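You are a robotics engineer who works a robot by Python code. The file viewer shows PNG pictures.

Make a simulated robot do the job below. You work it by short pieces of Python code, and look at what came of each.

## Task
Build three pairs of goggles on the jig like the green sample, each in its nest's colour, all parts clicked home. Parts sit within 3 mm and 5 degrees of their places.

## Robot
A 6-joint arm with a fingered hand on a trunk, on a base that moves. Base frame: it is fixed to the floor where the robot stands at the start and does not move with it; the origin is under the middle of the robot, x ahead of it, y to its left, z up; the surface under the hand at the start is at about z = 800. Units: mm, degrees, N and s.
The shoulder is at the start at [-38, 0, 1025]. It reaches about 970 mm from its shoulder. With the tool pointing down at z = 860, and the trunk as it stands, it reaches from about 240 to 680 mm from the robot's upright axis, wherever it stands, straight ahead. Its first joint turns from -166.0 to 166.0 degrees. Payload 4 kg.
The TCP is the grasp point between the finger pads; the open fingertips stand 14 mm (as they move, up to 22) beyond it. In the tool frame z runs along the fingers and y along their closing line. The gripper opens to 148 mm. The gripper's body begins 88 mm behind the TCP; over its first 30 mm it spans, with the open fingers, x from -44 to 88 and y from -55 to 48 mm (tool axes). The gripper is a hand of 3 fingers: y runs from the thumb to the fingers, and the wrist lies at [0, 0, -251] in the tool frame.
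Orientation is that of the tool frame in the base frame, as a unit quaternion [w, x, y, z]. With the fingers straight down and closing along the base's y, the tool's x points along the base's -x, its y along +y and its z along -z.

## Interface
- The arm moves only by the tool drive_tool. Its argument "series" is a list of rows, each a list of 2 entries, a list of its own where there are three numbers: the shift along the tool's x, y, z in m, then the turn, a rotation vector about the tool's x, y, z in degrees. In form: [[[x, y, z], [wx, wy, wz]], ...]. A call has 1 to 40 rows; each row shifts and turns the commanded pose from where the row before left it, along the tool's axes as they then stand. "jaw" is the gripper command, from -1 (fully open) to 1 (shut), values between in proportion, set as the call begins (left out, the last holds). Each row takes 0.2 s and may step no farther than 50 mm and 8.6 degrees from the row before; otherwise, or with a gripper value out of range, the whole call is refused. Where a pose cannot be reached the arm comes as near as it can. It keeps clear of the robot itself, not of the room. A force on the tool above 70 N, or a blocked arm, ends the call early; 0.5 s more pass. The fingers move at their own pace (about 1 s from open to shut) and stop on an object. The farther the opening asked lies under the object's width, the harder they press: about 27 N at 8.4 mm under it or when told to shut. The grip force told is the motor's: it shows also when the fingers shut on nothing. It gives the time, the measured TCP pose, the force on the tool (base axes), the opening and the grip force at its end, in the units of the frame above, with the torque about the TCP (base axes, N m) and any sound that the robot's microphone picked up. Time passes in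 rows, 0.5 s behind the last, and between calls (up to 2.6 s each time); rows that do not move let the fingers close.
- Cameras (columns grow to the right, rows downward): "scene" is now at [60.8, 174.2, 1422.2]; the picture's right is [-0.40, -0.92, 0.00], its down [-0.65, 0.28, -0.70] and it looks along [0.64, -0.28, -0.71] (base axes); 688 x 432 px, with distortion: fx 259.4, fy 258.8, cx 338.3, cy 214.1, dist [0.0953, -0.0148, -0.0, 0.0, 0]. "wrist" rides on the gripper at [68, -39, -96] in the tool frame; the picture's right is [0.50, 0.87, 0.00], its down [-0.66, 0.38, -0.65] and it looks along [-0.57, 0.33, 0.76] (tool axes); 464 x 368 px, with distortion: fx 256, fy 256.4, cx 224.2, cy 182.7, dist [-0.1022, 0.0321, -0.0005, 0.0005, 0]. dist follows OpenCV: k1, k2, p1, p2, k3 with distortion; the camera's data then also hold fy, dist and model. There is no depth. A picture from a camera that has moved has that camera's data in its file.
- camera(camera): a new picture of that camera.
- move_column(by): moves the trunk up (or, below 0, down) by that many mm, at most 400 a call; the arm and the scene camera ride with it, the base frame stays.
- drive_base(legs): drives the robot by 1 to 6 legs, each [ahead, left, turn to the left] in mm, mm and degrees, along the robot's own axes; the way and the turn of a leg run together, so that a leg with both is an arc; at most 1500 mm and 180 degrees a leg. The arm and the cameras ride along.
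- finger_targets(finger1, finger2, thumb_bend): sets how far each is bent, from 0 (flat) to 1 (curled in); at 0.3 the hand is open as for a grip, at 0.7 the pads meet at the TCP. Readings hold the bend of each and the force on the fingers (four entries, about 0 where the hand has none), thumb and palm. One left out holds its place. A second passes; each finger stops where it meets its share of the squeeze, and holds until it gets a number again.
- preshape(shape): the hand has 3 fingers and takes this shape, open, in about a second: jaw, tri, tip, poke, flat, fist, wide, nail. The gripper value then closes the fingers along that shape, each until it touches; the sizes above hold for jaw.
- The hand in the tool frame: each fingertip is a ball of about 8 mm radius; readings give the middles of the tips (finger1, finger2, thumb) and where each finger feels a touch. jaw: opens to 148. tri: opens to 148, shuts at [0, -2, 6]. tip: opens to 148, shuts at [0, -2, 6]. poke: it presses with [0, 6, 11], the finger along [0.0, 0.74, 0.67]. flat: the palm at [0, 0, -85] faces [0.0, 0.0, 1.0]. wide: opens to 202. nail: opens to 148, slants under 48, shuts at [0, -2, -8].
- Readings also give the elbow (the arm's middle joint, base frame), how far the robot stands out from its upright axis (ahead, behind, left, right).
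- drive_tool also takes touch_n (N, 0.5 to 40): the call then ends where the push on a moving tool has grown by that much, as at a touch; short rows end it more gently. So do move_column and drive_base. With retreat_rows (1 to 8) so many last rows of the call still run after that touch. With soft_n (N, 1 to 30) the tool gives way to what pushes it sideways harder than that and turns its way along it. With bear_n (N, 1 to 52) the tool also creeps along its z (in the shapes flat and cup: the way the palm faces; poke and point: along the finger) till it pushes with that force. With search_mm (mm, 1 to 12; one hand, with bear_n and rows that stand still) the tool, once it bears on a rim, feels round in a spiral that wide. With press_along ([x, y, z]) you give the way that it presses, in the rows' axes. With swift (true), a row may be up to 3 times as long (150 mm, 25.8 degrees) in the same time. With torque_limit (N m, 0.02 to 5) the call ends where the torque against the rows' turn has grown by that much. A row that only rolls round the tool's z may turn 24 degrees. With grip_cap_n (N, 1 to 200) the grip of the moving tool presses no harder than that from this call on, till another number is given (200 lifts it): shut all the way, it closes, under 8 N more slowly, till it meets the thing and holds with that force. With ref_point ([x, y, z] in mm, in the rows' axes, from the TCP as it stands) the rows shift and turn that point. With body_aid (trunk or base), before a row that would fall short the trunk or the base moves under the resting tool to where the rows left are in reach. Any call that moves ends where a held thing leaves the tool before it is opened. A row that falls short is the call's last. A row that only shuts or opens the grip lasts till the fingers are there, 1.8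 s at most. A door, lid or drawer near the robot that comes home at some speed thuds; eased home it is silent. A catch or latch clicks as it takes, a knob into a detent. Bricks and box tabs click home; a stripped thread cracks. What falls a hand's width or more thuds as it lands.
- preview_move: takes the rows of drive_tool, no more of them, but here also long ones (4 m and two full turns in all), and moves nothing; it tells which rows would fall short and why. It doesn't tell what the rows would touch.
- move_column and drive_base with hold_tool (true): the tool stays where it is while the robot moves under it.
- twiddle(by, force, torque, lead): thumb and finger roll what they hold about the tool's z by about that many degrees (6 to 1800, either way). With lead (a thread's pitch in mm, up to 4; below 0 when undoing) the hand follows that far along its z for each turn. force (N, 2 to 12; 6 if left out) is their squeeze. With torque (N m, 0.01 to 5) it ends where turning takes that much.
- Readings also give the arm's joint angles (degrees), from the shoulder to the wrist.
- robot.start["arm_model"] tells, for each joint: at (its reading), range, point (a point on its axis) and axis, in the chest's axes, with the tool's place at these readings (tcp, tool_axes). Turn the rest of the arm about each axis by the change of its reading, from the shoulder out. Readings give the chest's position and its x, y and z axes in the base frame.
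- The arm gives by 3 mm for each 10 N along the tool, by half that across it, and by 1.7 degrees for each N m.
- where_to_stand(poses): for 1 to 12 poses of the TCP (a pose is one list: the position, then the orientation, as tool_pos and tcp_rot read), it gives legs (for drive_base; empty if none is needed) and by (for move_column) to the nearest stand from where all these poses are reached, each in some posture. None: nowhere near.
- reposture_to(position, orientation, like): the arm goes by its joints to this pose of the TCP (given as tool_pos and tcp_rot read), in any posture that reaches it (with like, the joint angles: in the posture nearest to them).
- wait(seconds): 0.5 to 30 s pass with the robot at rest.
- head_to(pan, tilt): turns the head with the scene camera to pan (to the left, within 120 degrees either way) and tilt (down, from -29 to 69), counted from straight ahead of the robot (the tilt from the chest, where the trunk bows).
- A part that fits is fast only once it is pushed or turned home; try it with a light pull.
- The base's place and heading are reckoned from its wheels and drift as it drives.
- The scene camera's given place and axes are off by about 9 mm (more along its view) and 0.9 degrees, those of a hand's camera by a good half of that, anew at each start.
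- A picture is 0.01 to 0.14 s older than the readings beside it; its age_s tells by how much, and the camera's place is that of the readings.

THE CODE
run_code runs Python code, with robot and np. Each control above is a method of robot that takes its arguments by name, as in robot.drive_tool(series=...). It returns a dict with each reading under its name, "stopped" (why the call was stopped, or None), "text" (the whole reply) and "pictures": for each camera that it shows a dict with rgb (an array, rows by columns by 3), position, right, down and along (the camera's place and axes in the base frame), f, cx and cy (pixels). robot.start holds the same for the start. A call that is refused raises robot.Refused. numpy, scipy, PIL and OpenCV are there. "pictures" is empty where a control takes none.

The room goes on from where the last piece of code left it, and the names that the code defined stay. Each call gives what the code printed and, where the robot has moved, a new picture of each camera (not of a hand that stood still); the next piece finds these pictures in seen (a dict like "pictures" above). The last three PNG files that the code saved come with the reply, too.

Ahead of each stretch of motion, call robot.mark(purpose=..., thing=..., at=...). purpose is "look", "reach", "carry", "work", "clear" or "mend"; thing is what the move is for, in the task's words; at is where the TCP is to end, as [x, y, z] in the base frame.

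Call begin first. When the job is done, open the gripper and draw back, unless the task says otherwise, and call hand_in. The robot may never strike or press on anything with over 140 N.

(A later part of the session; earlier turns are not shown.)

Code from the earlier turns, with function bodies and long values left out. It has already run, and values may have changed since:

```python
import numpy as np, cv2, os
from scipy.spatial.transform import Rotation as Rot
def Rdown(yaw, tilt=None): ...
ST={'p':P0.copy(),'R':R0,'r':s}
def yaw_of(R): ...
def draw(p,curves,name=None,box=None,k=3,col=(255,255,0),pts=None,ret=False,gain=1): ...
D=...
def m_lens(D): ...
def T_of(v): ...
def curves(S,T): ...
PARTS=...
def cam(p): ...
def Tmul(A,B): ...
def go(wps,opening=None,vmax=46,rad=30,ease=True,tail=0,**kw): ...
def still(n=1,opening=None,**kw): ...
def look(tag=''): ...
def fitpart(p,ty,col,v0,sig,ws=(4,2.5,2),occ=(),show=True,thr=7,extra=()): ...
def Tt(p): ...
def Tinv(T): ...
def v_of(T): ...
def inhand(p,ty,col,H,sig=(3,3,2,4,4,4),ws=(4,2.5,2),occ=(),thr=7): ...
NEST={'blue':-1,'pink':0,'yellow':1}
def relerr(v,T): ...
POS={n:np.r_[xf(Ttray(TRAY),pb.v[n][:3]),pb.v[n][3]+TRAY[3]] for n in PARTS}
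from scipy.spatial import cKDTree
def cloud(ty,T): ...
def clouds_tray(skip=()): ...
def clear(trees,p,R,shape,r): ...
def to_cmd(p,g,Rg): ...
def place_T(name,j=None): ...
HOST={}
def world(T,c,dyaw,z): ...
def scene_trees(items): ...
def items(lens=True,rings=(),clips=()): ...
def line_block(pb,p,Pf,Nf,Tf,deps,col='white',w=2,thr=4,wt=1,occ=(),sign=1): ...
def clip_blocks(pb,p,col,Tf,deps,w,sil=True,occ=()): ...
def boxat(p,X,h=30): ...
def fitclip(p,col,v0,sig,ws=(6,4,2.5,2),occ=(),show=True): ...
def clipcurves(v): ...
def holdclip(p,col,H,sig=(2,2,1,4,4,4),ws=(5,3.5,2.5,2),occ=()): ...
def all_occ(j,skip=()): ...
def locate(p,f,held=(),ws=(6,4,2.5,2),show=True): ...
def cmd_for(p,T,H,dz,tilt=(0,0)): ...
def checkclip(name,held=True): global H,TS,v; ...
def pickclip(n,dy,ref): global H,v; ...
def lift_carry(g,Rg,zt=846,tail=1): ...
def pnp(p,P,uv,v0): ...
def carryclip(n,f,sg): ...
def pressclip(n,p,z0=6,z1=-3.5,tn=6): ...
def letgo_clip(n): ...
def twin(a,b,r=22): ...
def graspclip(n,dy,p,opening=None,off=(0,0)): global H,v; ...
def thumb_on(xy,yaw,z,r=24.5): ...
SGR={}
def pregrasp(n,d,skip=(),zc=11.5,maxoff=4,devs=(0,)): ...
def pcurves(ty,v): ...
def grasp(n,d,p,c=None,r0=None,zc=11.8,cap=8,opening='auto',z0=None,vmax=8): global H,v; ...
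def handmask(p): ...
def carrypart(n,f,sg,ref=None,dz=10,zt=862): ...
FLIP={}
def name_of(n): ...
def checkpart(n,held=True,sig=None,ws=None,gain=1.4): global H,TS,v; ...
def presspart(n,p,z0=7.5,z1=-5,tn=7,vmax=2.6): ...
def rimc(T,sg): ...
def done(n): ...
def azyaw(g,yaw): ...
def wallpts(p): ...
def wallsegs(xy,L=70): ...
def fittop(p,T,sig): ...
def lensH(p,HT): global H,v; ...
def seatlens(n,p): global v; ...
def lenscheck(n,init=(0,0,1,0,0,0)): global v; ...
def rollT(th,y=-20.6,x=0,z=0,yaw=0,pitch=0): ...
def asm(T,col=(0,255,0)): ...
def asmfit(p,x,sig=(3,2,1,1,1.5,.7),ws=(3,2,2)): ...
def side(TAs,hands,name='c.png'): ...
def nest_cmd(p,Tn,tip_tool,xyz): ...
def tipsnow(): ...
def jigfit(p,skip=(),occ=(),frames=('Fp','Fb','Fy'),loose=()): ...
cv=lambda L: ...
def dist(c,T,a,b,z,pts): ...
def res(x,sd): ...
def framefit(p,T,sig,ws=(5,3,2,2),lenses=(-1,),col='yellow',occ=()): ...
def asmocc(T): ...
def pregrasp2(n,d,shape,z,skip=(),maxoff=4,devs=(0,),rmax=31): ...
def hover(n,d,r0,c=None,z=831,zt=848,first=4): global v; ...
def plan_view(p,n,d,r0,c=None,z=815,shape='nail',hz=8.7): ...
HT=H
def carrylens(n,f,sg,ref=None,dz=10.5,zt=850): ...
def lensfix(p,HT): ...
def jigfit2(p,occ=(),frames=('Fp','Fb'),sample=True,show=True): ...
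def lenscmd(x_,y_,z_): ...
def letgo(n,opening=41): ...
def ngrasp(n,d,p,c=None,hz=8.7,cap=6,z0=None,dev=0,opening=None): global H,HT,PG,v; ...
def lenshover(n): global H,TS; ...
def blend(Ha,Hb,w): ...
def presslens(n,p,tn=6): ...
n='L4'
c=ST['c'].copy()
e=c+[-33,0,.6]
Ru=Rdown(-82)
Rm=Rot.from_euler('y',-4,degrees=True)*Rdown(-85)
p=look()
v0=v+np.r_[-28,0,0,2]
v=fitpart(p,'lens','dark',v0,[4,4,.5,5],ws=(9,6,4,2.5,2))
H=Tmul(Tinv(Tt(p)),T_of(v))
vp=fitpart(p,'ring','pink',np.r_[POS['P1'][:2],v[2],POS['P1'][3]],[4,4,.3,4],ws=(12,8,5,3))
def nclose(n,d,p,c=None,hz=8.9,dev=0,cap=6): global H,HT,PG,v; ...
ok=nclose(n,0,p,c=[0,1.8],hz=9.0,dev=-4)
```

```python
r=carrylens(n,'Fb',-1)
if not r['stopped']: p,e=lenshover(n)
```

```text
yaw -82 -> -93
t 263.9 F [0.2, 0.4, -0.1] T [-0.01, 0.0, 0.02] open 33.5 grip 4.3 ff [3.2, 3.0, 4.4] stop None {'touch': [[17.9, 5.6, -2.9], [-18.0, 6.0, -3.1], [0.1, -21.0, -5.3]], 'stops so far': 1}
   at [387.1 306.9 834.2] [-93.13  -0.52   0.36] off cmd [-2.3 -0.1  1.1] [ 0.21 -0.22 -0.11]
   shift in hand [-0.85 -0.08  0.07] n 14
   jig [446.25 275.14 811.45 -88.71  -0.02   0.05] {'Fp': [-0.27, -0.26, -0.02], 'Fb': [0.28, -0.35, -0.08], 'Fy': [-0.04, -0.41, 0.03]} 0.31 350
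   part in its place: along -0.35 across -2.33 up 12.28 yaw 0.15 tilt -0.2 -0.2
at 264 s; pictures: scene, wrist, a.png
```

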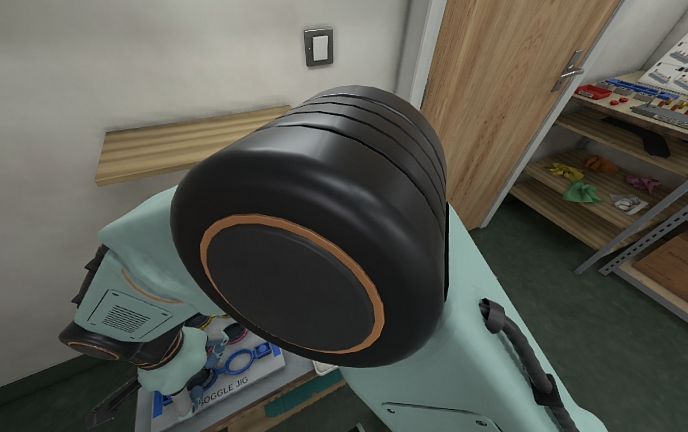

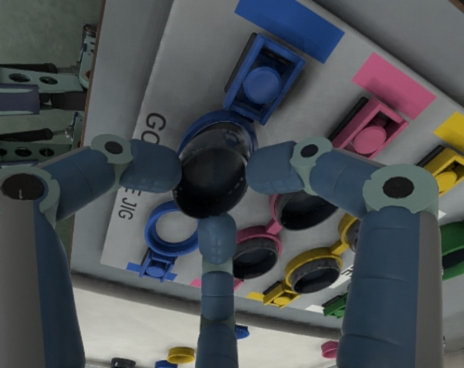

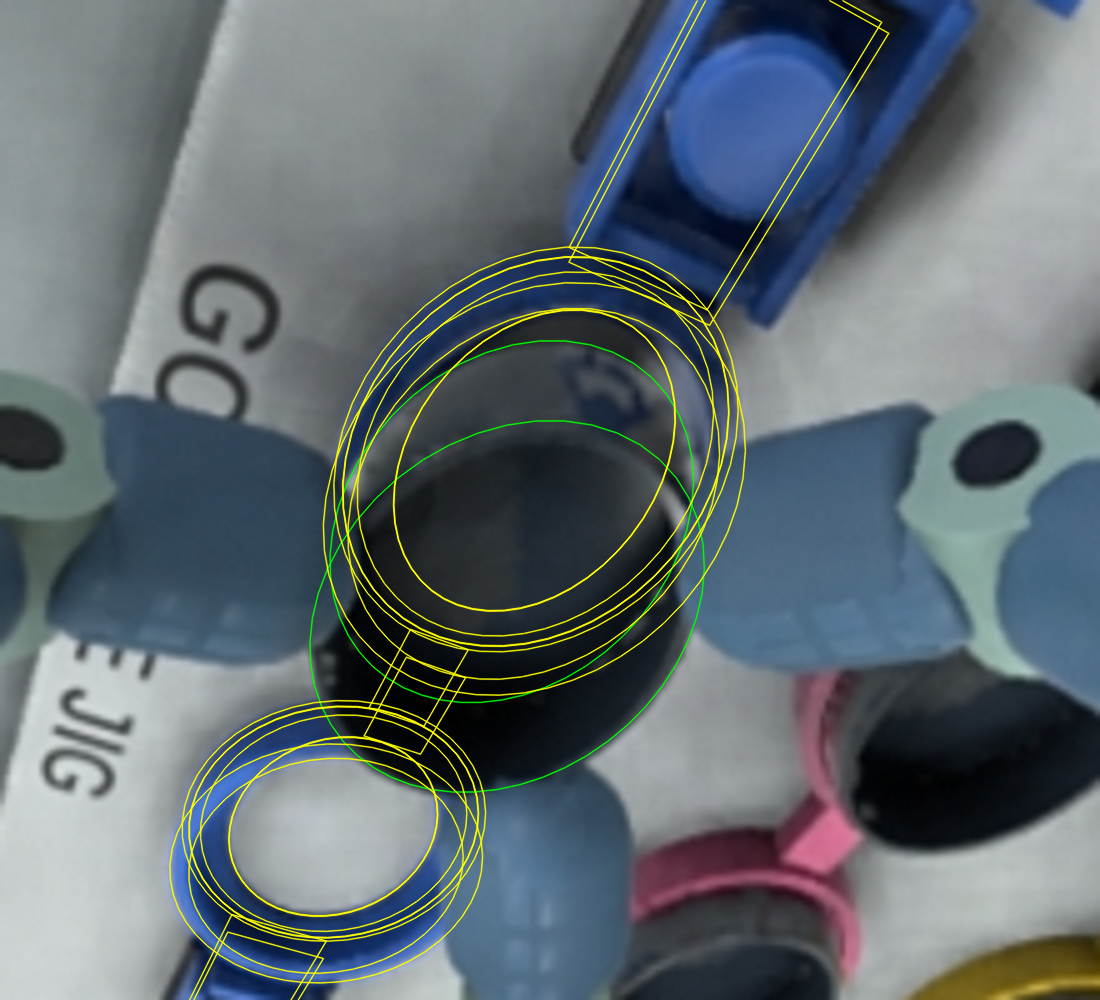

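```python
H=blend(HT,H,.25);r=presslens(n,p)
```

```text
t 266.2 F [-2.0, -1.7, 2.2] T [-0.04, 0.05, 0.0] open 33.2 grip 7.8 ff [5.4, 6.8, 9.0] stop stopped in row 8: the force on the tool changed by as much as was asked; the commanded pose now lies on the row's line, as far along as the tool got {'touch': [[18.3, 5.5, -2.2], [-19.3, 6.0, -2.7], [0.0, -22.1, -4.4]], 'heard': 'snap', 'stops so far': 1}
   at [390.9 305.9 820.9] [-93.16  -0.64   0.33] off cmd [0. 0. 0.] [0. 0. 0.]
HEARD snap
   jig [446.16 274.25 812.1  -88.77   0.06   0.05] {'Fp': [-0.32, -0.3, -0.01], 'Fb': [-0.15, 0.33, 0.01], 'Fy': [0.04, -0.45, 0.07]} 0.31 352
   part in its place: along 0.95 across 1.01 up -1.62 yaw 0.04 tilt -0.4 -0.2
at 266 s; pictures: scene, wrist, a.png
```

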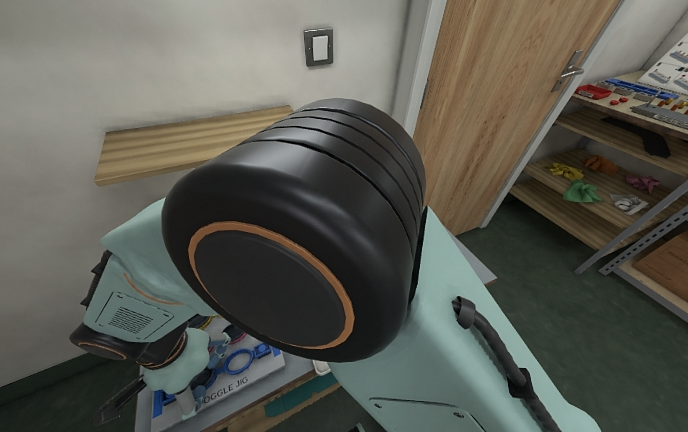

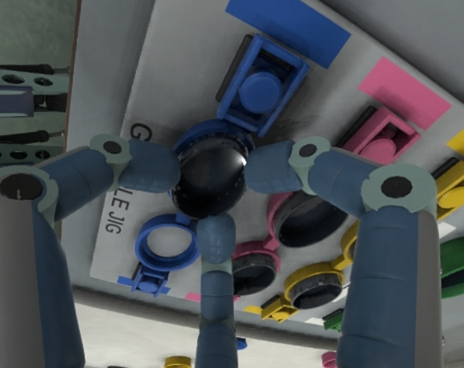

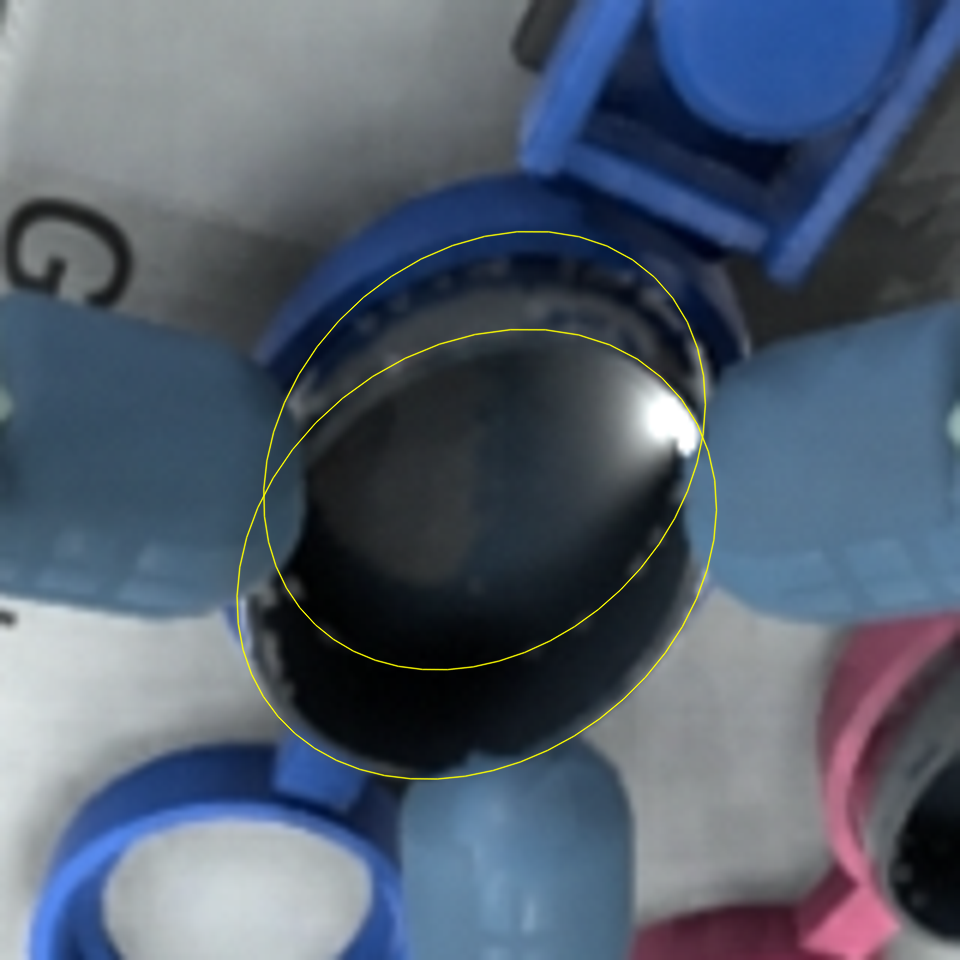

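```python
def cagesearch(n,d,v,hzs,rs,devs,cx,cy,shape='nail',zb=803.6):
    ty=PARTS[n][0];T=T_of(np.r_[v[:2],zb,v[3]]);tw=clouds_tray([n]);tl={'l':cKDTree(cloud(ty,T))};out=[]
    for hz in hzs:
      for r_ in rs:
        best=None
        for dev in devs:
            for a in cx:
                for b in cy:
                    g,R=world(T,[a,b],d+dev,zb+hz);c1=clear(tl,g,R,shape,r_)[0][0]
                    if c1<0: continue
                    c2=clear(tw,g,R,shape,r_)[0];sc=min(c1,c2[0])
                    if best is None or sc>best[0]: best=(sc,c1,c2,hz,r_,dev,float(a),float(b))
        print(best);out.append(best)
    return out
o=cagesearch('L6',180,POS['L6'],(9,10,11),(31,32),(0,6,12,18),np.arange(-4,4.1,1),np.arange(-2,8.1,1))
```

```text
(-1.0, 0.3, (-1.0, 'wall', 0), 9, 31, 12, 1.0, 1.0)
(-0.2, 0.4, (-0.2, 'wall', 0), 9, 32, 12, 1.0, 3.0)
(0.4, 0.4, (0.4, 'wall', 0), 10, 31, 12, 1.0, 2.0)
(0.6, 0.9, (0.6, 'wall', 0), 10, 32, 12, 1.0, 3.0)
(0.9, 0.9, (1.2, 'wall', 0), 11, 31, 12, 1.0, 2.0)
(1.4, 1.4, (1.4, 'wall', 0), 11, 32, 12, 1.0, 3.0)
at 266 s; pictures: none, as the robot has not moved
```

```python
letgo('L4',43)
n='L6';p=hover(n,192,31,c=[1,2.5],z=830)
plan_view(p,n,192,31.2,c=[1,2.5],hz=11)
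```

```text
t 267.2 F [-0.1, 1.4, -0.4] T [-0.02, 0.0, 0.0] open 45.4 grip 0.1 ff [0.0, 0.0, 0.1] stop None {'mean force': [-0.47, -0.85, 1.05], 'stops so far': 1}
   at [391.2 307.1 819.5] [-93.08  -0.53   0.47] off cmd [ 0.3  1.2 -1.4] [0.08 0.11 0.14]
   yaw -93 -> -181
t 270.6 F [-0.1, 0.8, 0.2] T [0.0, 0.01, 0.0] open 46.7 grip 0.1 ff [0.0, 0.0, 0.1] stop None {'stops so far': 1}
   at [ 434.7 -198.3  826.6] [178.26   0.44   0.33] off cmd [-0.5  0.3 -3.4] [-0.26  0.44  0.33]
   fit lens [ 431.76 -199.97  803.2    -9.32] sd [0.15 0.08 0.21 0.49] rms 0.26 n 47
   tips [[26.9, 14.8, -7.4], [-27.2, 14.8, -8.4], [-0.4, -30.8, -7.7]]
   clearance [(2.0, 'wall', 1), (22.3, 'B2', 0), (64.9, 'Y1', 2)]
at 271 s; pictures: scene, wrist, a.png, b.png
```

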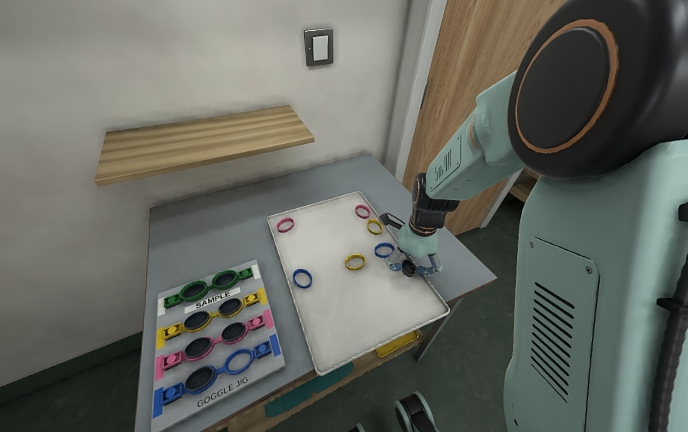

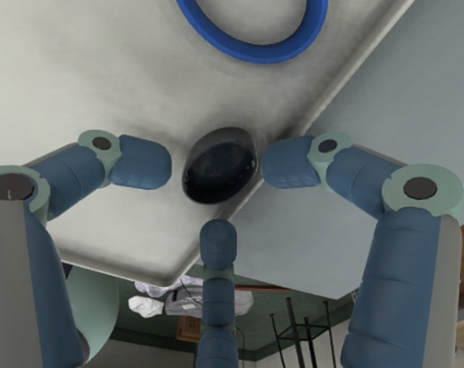

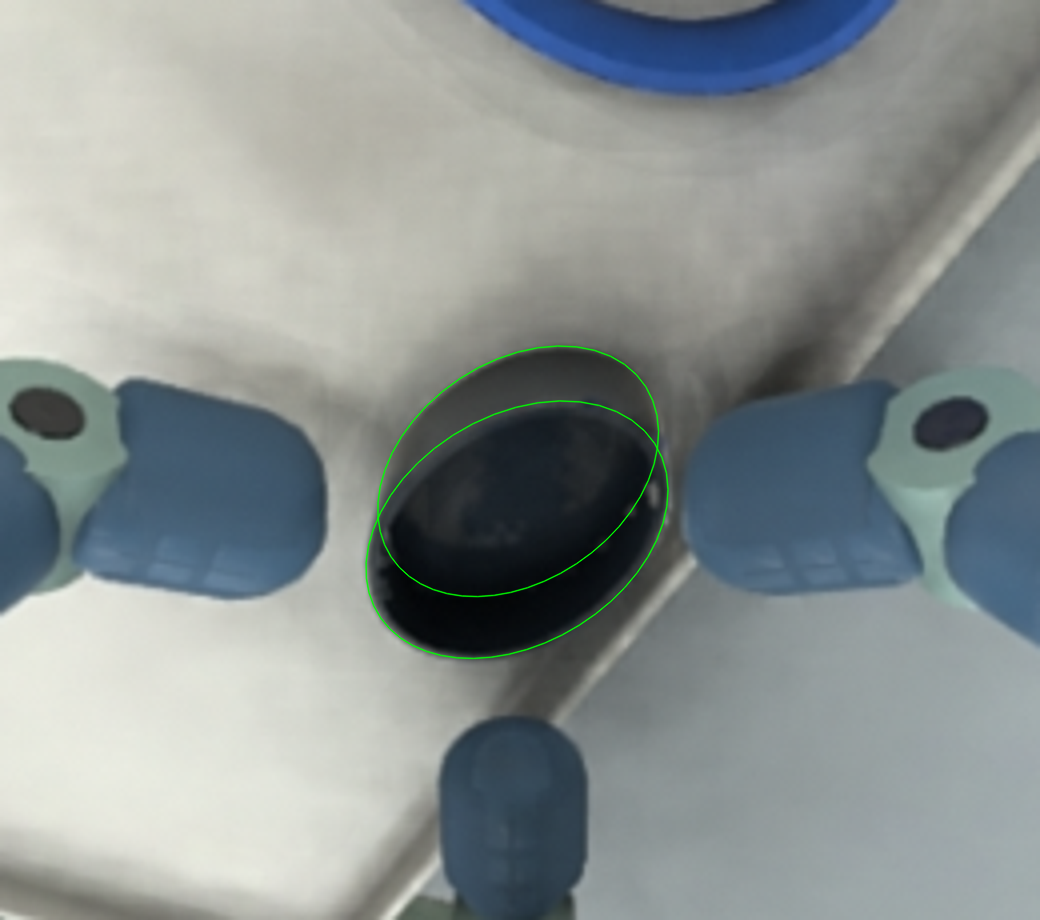

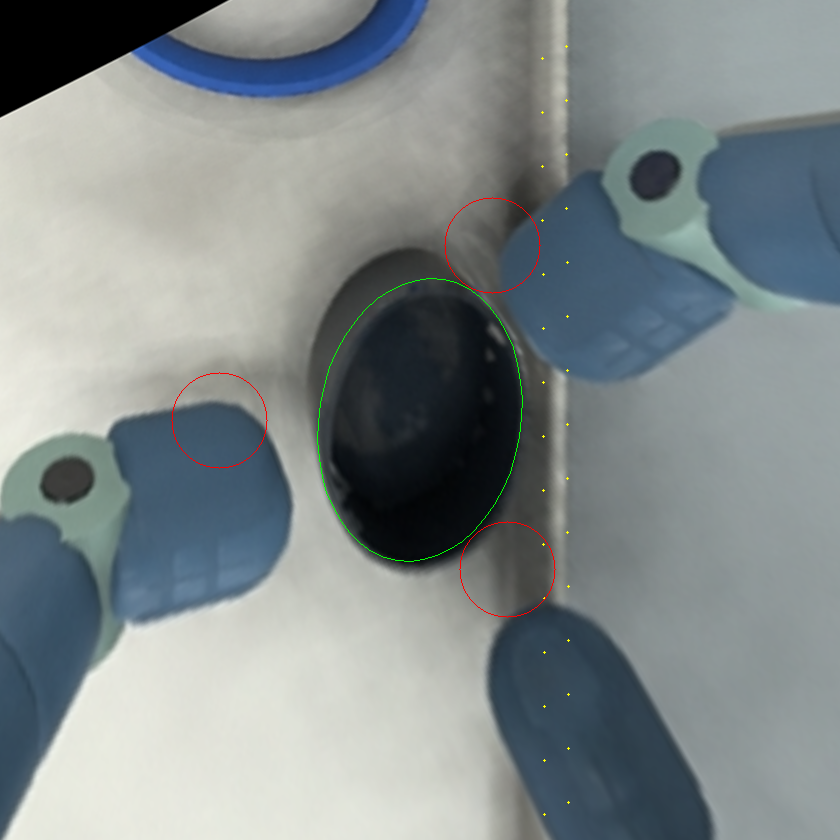

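```python
o=cagesearch('L6',180,v,(10.5,11),(31,),(6,9,12),np.arange(-2,3.1,.5),np.arange(0,5.1,.5))
b=o[1];g,Rg=to_cmd(p,*world(T_of(v),b[6:8],180+b[5],v[2]+11.2));c0=ST['c'].copy();q0=p['q'].copy();vh=v.copy()
r=go([(g+[0,0,5],Rg),(g,Rg)],vmax=6,rad=2)
p=look();v=fitpart(p,'lens','dark',vh+np.r_[p['q']-(q0+g-c0),0],[1.5,1.5,.5,2]);H=Tmul(Tinv(Tt(p)),T_of(v));print(H[0].round(1))
draw(cam(p),pcurves('lens',v),'a.png',box=(120,80,330,270),k=5,col=(0,255,0),gain=1.3)
```

```text
(1.0, 1.1, (1.0, 'wall', 0), 10.5, 31, 9, 1.0, 1.0)
(1.4, 1.4, (1.4, 'wall', 0), 11, 31, 9, 1.0, 1.0)
t 271.7 F [-0.6, 0.8, -0.4] T [0.0, -0.02, 0.01] open 46.7 grip 0.0 ff [0.1, 0.1, 0.0] stop None {'stops so far': 1}
   at [ 433.5 -199.4  815.6] [179.72   0.52   0.23] off cmd [ 0.1  0.1 -2.2] [-0.22  0.52  0.23]
   fit lens [ 432.08 -201.8   803.07   -9.24] sd [0.19 0.09 0.22 0.66] rms 0.65 n 42
[-1.5  2.5 12.5]
at 272 s; pictures: scene, wrist, a.png
```

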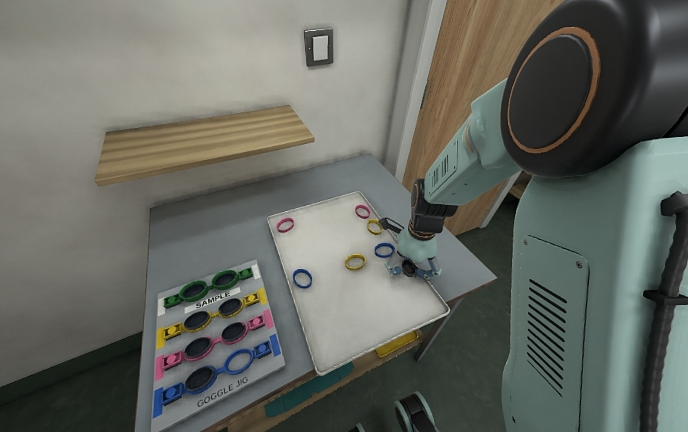

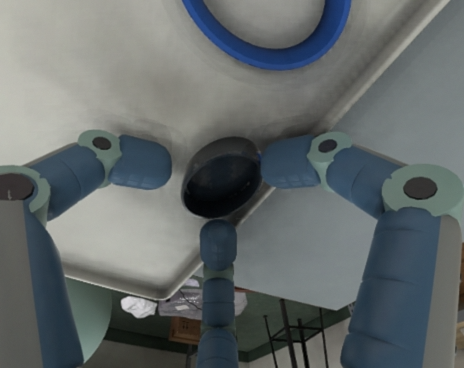

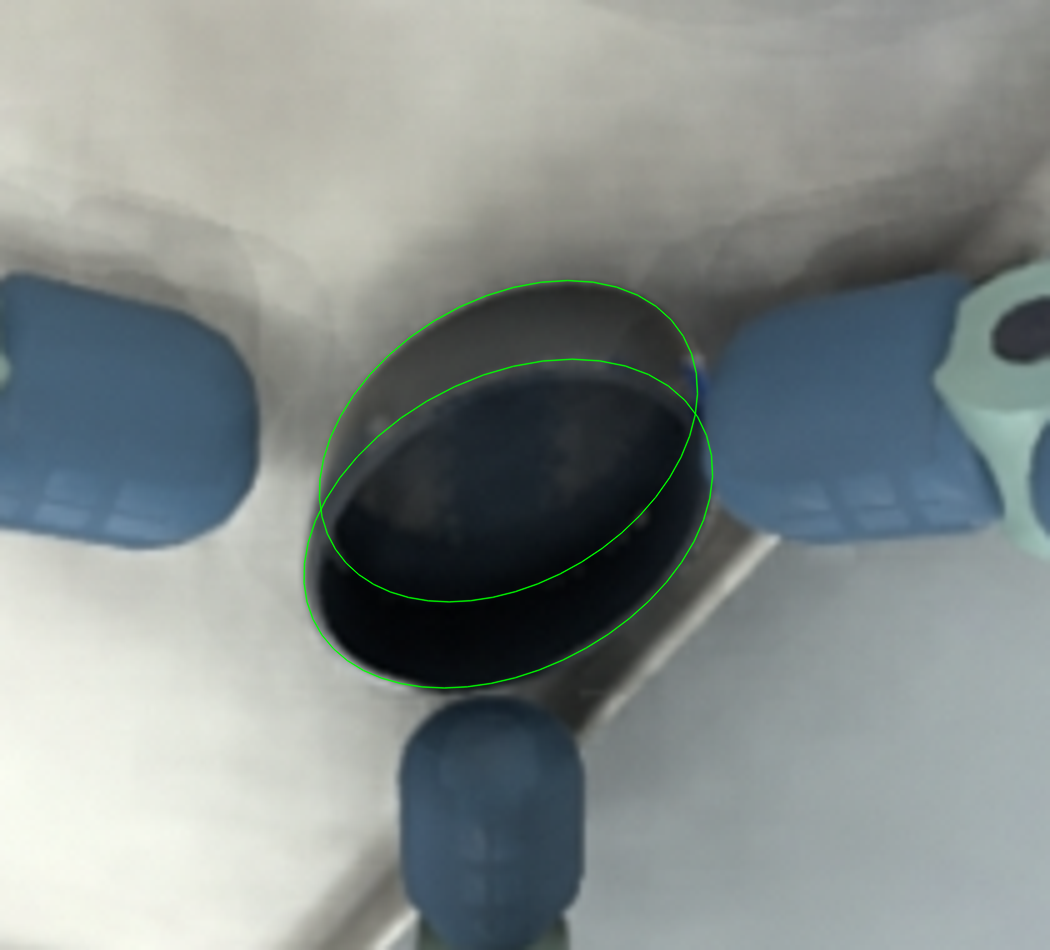

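```python
c=ST['c'].copy();Rc=ST['cR']
r=go([(c+[-.5,-.3,-1.8],Rc),(c+[-.5,5,-3],Rc),(c+[-.5,21,-3.5],Rc)],vmax=5,rad=1)
p=look();v=fitpart(p,'lens','dark',v+np.r_[0,19,0,0],[4,4,.5,5],ws=(9,6,4,2.5,2));draw(cam(p),pcurves('lens',v),'a.png',box=(120,80,330,270),k=5,col=(0,255,0),gain=1.3)
H=Tmul(Tinv(Tt(p)),T_of(v));print(H[0].round(1),v[3]-yaw_of(p['qR']))
g,Rg=world(T_of(v),SGR['lens',180][0],180,803.6+8.9);print(clear(clouds_tray([n]),g,Rg,'nail',31))
```

```text
t 273.4 F [-0.7, -0.5, -0.1] T [0.02, 0.0, 0.02] open 47.1 grip 0.0 ff [0.1, 0.0, 0.0] stop None {'stops so far': 1}
   at [ 432.5 -177.2  810.6] [179.69   0.62   0.24] off cmd [-0.4  1.2 -3.7] [-0.25  0.62  0.24]
   fit lens [ 430.55 -181.31  802.41   -8.68] sd [0.15 0.1  0.19 0.66] rms 0.42 n 39
[-2.1  4.1  8.2] -188.37605531033492
[(4.9, 'wall', 0), (23.3, 'B2', 0), (51.0, 'Y1', 2)]
at 274 s; pictures: scene, wrist, a.png
```

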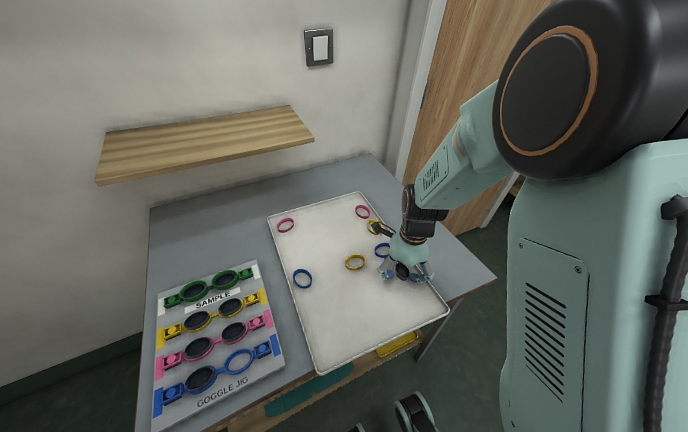

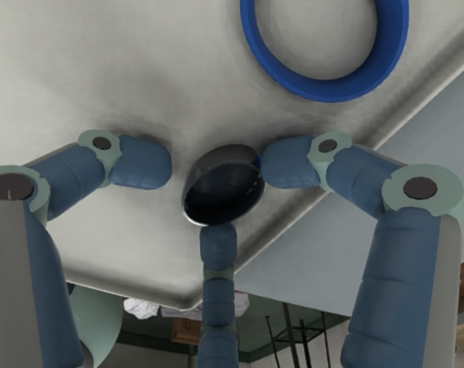

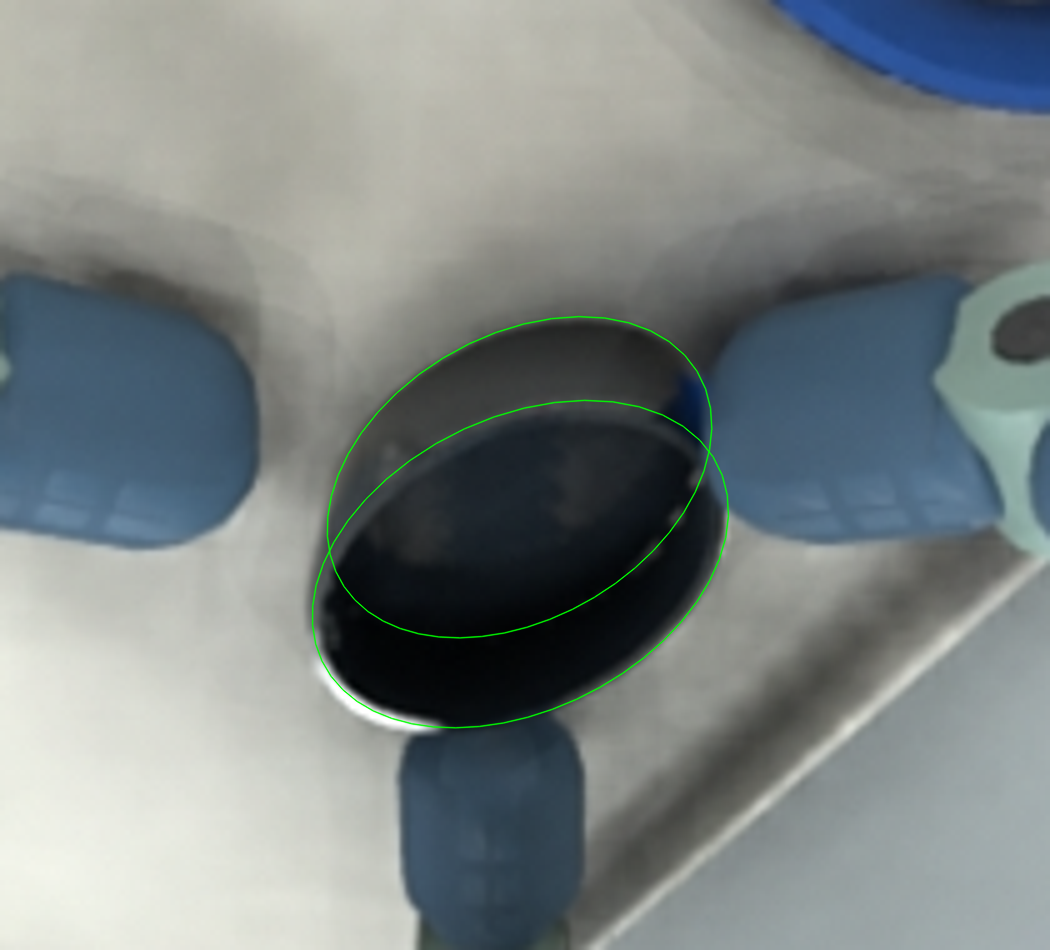

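```python
ok=nclose(n,180,p,hz=8.8,dev=2);print(ok)
if ok:
    r=carrylens(n,'Fb',1,ref=-90)
    if not r['stopped']: p,e=lenshover(n)
```

```text
t 274.7 F [-0.1, 0.5, 0.5] T [0.01, -0.02, 0.0] open 47.1 grip 0.1 ff [0.1, 0.0, 0.0] stop None {'stops so far': 1}
   at [ 430.1 -184.6  812.9] [173.33   0.22   0.34] off cmd [-0.4  0.6 -2. ] [-0.23  0.22  0.34]
   fit lens [ 430.19 -181.3   803.67   -9.72] sd [0.12 0.07 0.16 0.53] rms 0.55 n 44
   before [-0.3 -3.2  9.3]
t 276.0 F [0.4, -0.6, 0.5] T [0.02, -0.03, 0.0] open 33.5 grip 4.1 ff [3.1, 2.5, 3.6] stop None {'mean force': [-0.07, -0.01, 0.33], 'touch': [[18.1, 5.4, -2.7], [-16.7, 6.1, -1.9], [0.9, -20.4, -5.5]], 'stops so far': 1}
   at [ 430.1 -184.8  813. ] [173.35   0.21   0.34] off cmd [-0.4  0.4 -2. ] [-0.21  0.21  0.34]
   fit lens [ 429.63 -180.77  803.62   -7.44    0.05   -0.23] sd [0.12 0.08 0.13 0.69 0.3  0.25] rms 0.32 n 32
   in hand [-0.94 -3.9   9.35] angles [179.21  -0.31  -0.07]
   tips [[20.6, 11.8, -7.3], [-20.0, 11.6, -9.3], [-0.2, -27.2, -9.6]]
True
   yaw -181 -> -88
t 280.1 F [-0.2, 0.3, -0.5] T [-0.02, 0.02, 0.04] open 32.8 grip 4.8 ff [3.7, 2.4, 5.8] stop None {'touch': [[17.9, 5.4, -1.0], [-18.1, 4.9, -2.5], [0.9, -22.3, -3.4]], 'stops so far': 1}
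   at [391.7 243.6 833.1] [-88.36  -0.17   0.17] off cmd [ 1.   3.5 -0.7] [-0.22  0.14  0.24]
   shift in hand [0.45 0.8  0.1 ] n 17
   jig [447.69 277.89 812.54 -88.93  -0.03  -0.02] {'Fp': [-0.08, -0.47, 0.12], 'Fb': [-0.03, 0.23, -0.1], 'Fy': [0.04, -0.34, 0.05]} 0.24 169
   part in its place: along 0.27 across 1.70 up 9.35 yaw -0.02 tilt -0.2 -0.3
at 280 s; pictures: scene, wrist, c.png, a.png
```

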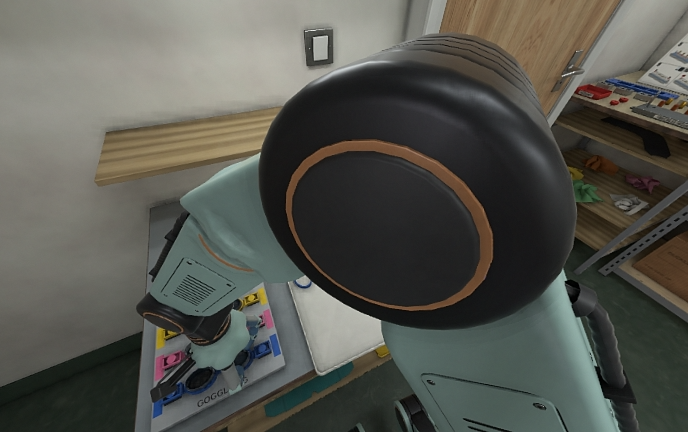

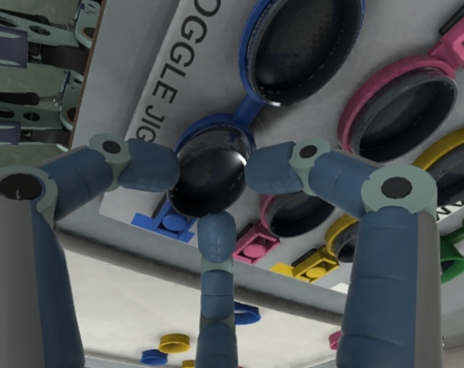

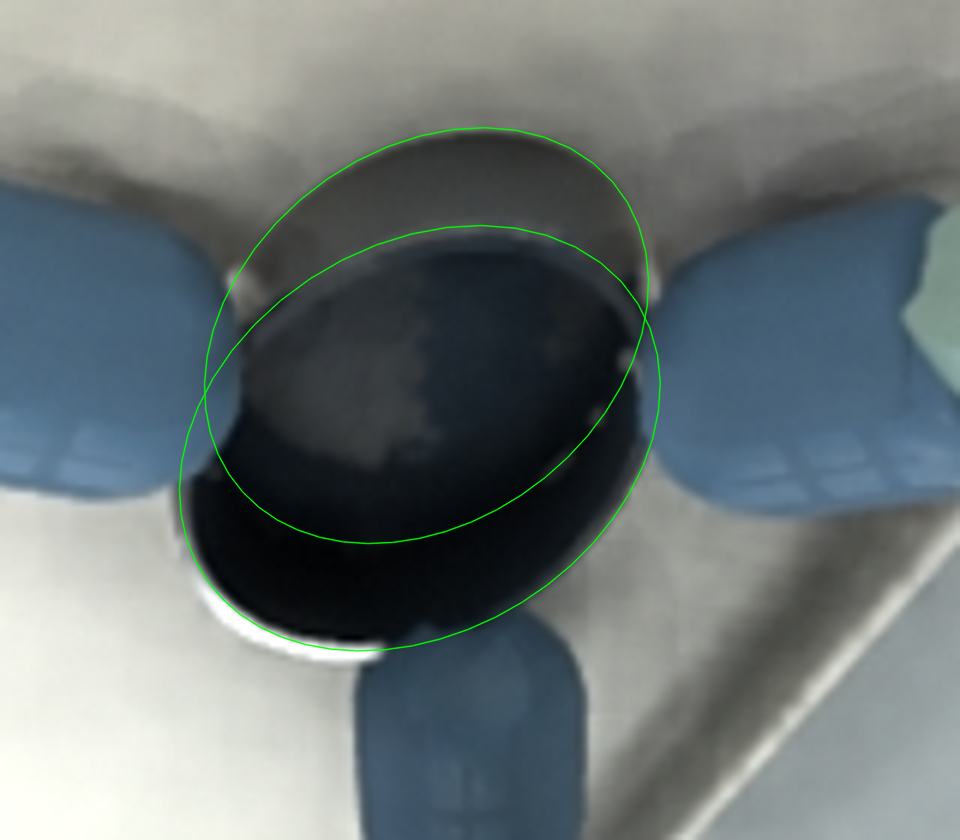

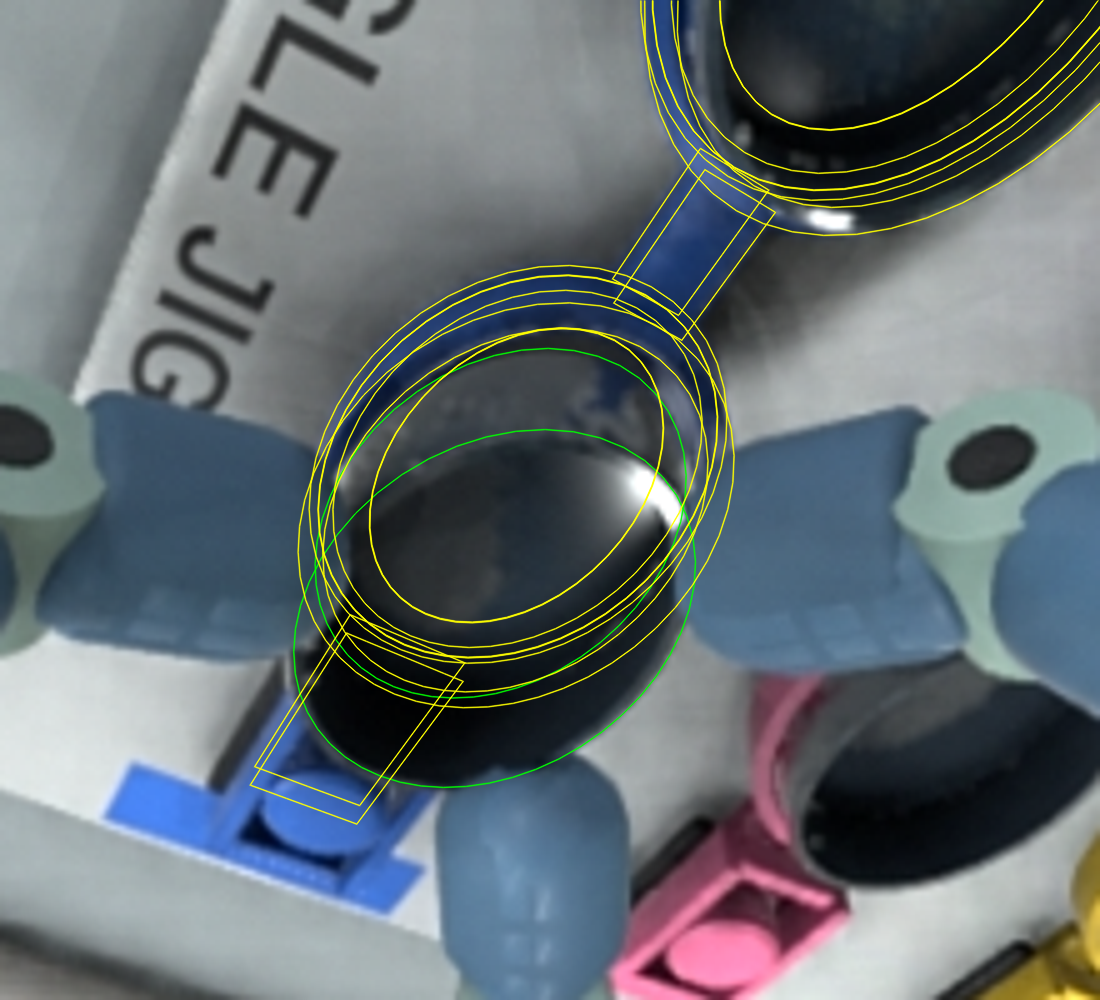

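```python
H=blend(HT,H,.25);r=presslens(n,p)
```

```text
t 281.9 F [0.6, -2.5, -0.6] T [0.01, 0.01, 0.02] open 33.0 grip 8.0 ff [5.9, 4.9, 9.3] stop stopped in row 7: the force on the tool changed by as much as was asked; the commanded pose now lies on the row's line, as far along as the tool got {'touch': [[17.8, 4.9, -0.5], [-18.3, 5.0, -1.9], [0.3, -22.2, -4.1]], 'stops so far': 1}
   at [392.3 240.7 823.6] [-88.34  -0.19   0.18] off cmd [0. 0. 0.] [0. 0. 0.]
HEARD None
   jig [446.07 275.06 812.48 -88.9    0.02  -0.08] {'Fp': [0.02, -0.38, 0.07], 'Fb': [-0.08, 0.3, -0.11], 'Fy': [0.03, -0.34, 0.03]} 0.24 152
   part in its place: along -0.26 across -1.04 up -0.10 yaw -0.10 tilt -0.1 -0.3
at 282 s; pictures: scene, wrist, a.png
```

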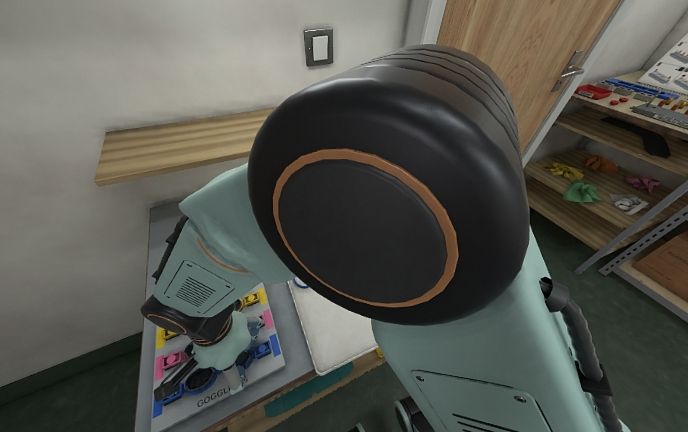

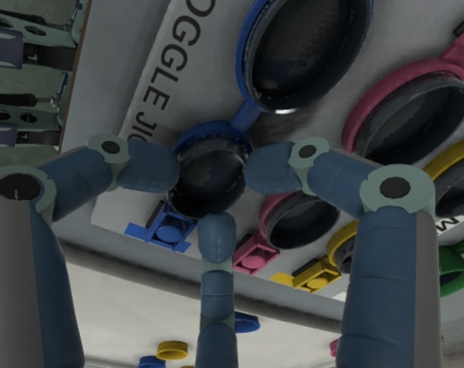

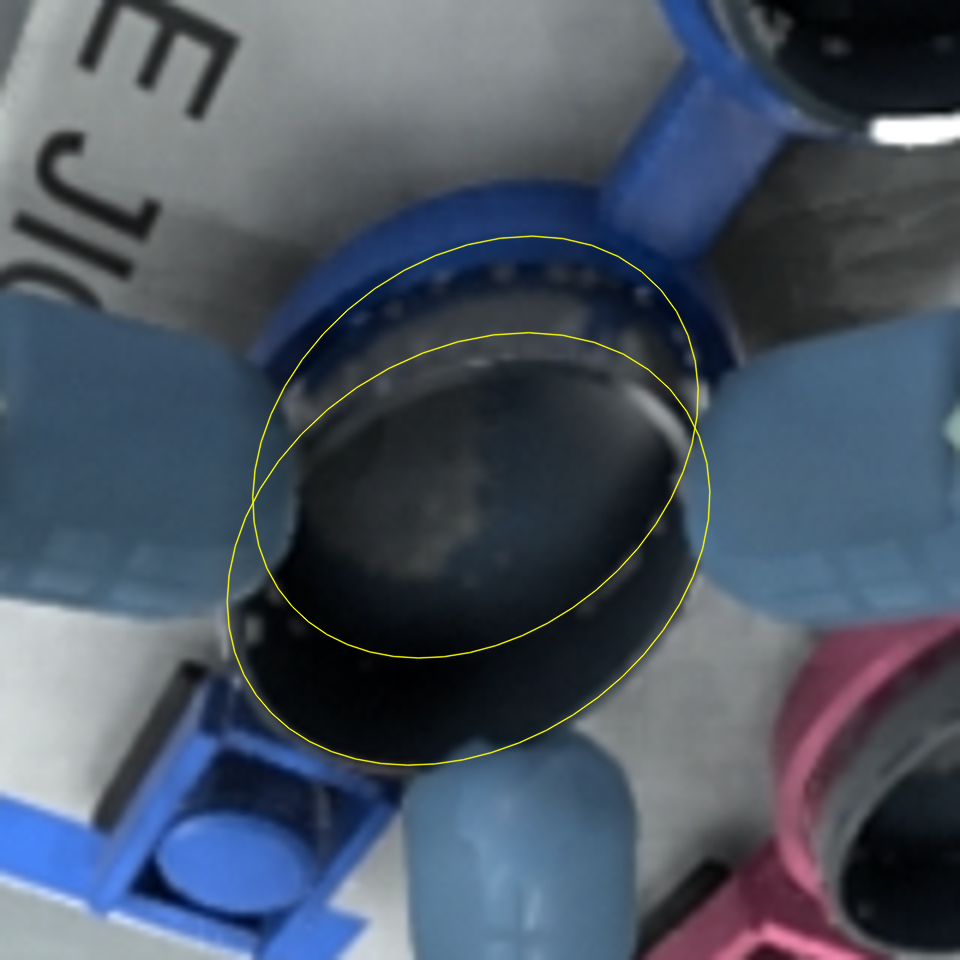

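```python
c=ST['c'].copy();r=go([(c+[0,0,-5],ST['cR'])],vmax=1.6,ease=False,touch_n=9,grip_cap_n=8);print('HEARD',r.get('heard'))
q=look();f,sg=HOST[n];j=jigfit2(q,occ=[(m_lens(D),Tmul(Tt(q),H))],frames=('Fp','Fb','Fy'));T=Tmul(jigfit2.TF[f],T_of([sg*34,0,1.6,FLIP[n]]));relerr(v_of(Tmul(Tt(q),H)),T)
draw(cam(q),curves(m_lens(D),T),'a.png',box=(130,90,290,250),k=6,gain=1.7)
```

```text
t 283.0 F [0.5, -3.4, 6.6] T [-0.08, 0.04, 0.03] open 33.3 grip 8.2 ff [5.6, 6.0, 10.7] stop None {'touch': [[18.1, 5.3, -0.8], [-17.2, 5.3, -2.2], [-0.6, -22.3, -3.7]], 'heard': 'snap', 'stops so far': 1}
   at [393.8 240.9 821.7] [-88.34  -0.23   0.16] off cmd [1.4 0.3 3.2] [ 0.   -0.04 -0.02]
HEARD snap
   jig [447.56 275.45 812.91 -88.91  -0.    -0.05] {'Fp': [0.04, -0.37, 0.08], 'Fb': [-0.16, 0.02, -0.2], 'Fy': [0.02, -0.32, 0.03]} 0.2 155
   part in its place: along -0.47 across -1.32 up -2.33 yaw 0.01 tilt -0.1 -0.3
at 283 s; pictures: scene, wrist, a.png
```

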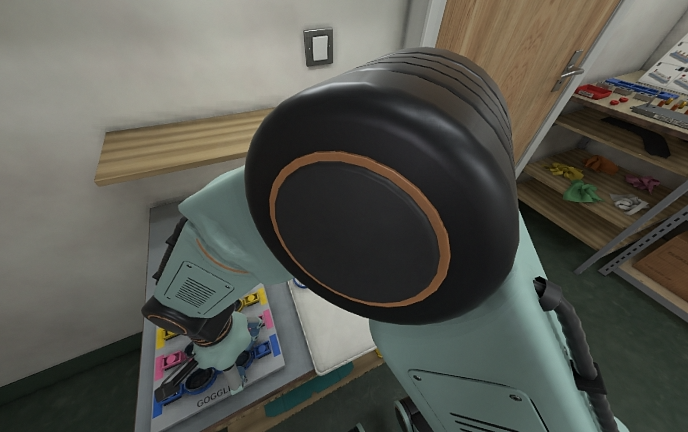

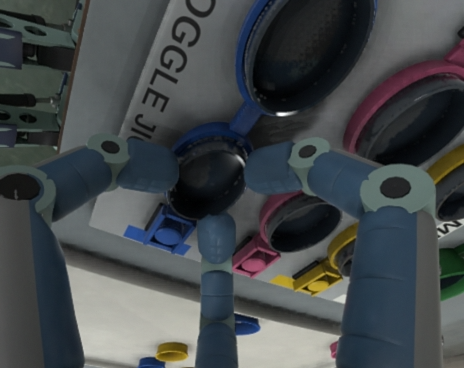

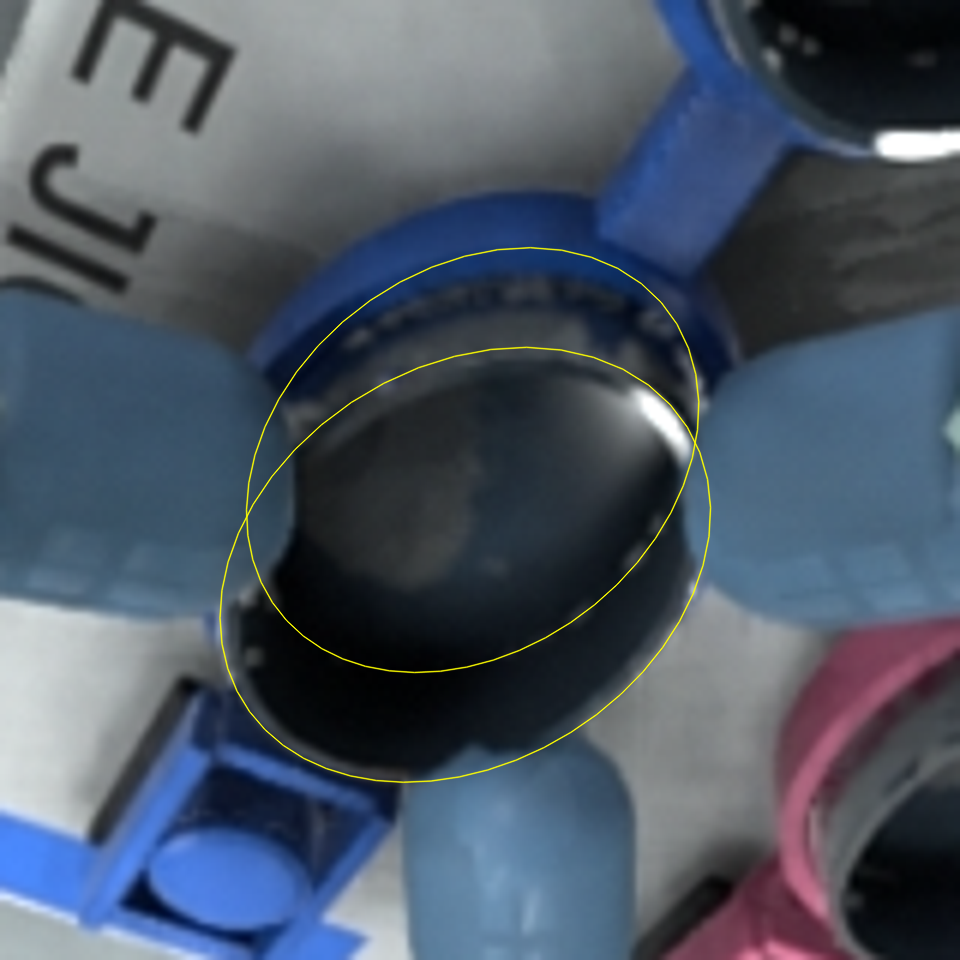

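```python
done('L6')
for nn,d,devs in(('P1',-60,(0,)),('P2',180,(0,-6)),('B2',0,(0,)),('B1',0,(0,-10,-20)),('Y2',-60,(0,3)),('Y1',-60,(0,))):
    c0=SGR['ring',d][0];print(nn,d,c0.round(1),'yaw',round(POS[nn][3]+d))
    cagesearch(nn,d,POS[nn],(8.4,),(34,36),devs,c0[0]+np.arange(-3,3.1,1),c0[1]+np.arange(-5,5.1,1))
tr=scene_trees(items(True,[(c,s_) for c in NEST for s_ in(-1,1)],[(c,s_) for c in NEST for s_ in(-1,1)]))
for col,dd,rings in(('pink',-60,[]),('pink',0,[]),('blue',0,['pink']),('yellow',-60,['pink'])):
  for sg in(-1,1):
    keep={k:t for k,t in tr.items() if not(k[0]=='r' and k[1]!=col[0] and k[1] not in[x[0] for x in rings]) and k!='r%s%d'%(col[0],sg) and k!='l%s%d'%(col[0],sg)}
    T=Tmul(place_T('F'+col[0]),T_of([sg*34,0,7.8,0]));g,R=world(T,SGR['ring',dd][0],dd,T[0][2]+8.4)
    print(col,sg,dd,round(yaw_of(R)),clear(keep,g,R,'nail',31)[:2],clear(keep,g,R,'nail',35)[:2])
```

```text
P1 -60 [ 0.  -2.8] yaw -123
None
(1.8, 1.8, (3.9, 'wall', 0), 8.4, 36, 0, 0.0005694319716778051, -2.805961035196602)
P2 180 [-0.  -2.8] yaw 186
None
(1.0, 1.1, (1.0, 'wall', 0), 8.4, 36, -6, -1.0000000000000002, -1.8064796451416845)
B2 0 [-0.   2.8] yaw -95
None
(1.1, 1.1, (1.4, 'wall', 1), 8.4, 36, 0, -1.0000000000000007, 2.80647964514169)
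B1 0 [-0.   2.8] yaw 21
None
(1.5, 1.5, (3.4, 'wall', 1), 8.4, 36, -20, 2.9999999999999996, 1.8064796451416898)
Y2 -60 [ 0.  -2.8] yaw -62
None
(-0.5, 0.1, (-0.5, 'wall', 2), 8.4, 36, 3, 0.0005694319716778051, -0.805961035196602)
Y1 -60 [ 0.  -2.8] yaw -150
None
(1.8, 1.8, (24.5, 'B2', 1), 8.4, 36, 0, 0.0005694319716778051, -2.805961035196602)
pink -1 -60 -149 [(4.4, 'ly-1', 0), (5.9, 'rp1', 1)] [(1.2, 'ly-1', 0), (4.4, 'cp-1', 2)]
pink 1 -60 -149 [(4.4, 'ly1', 0), (5.9, 'rp-1', 2)] [(1.2, 'ly1', 0), (4.4, 'cp1', 1)]
pink -1 0 -89 [(4.5, 'lb-1', 2), (5.9, 'rp1', 1)] [(1.5, 'lb-1', 2), (4.4, 'cp-1', 0)]
pink 1 0 -89 [(4.6, 'lb1', 2), (5.9, 'rp-1', 0)] [(1.5, 'lb1', 2), (4.4, 'cp1', 1)]
blue -1 0 -89 [(5.9, 'rb1', 1), (6.5, 'cb-1', 0)] [(4.4, 'cb-1', 0), (4.6, 'rb1', 1)]
blue 1 0 -89 [(5.9, 'rb-1', 0), (6.6, 'cb1', 1)] [(4.4, 'cb1', 1), (4.6, 'rb-1', 0)]
yellow -1 -60 -149 [(2.1, 'sample', 0), (5.9, 'ry1', 1)] [(1.5, 'sample', 0), (4.4, 'cy-1', 2)]
yellow 1 -60 -149 [(2.2, 'sample', 0), (5.9, 'ry-1', 2)] [(1.7, 'sample', 0), (4.4, 'cy1', 1)]
at 283 s; pictures: none, as the robot has not moved
```

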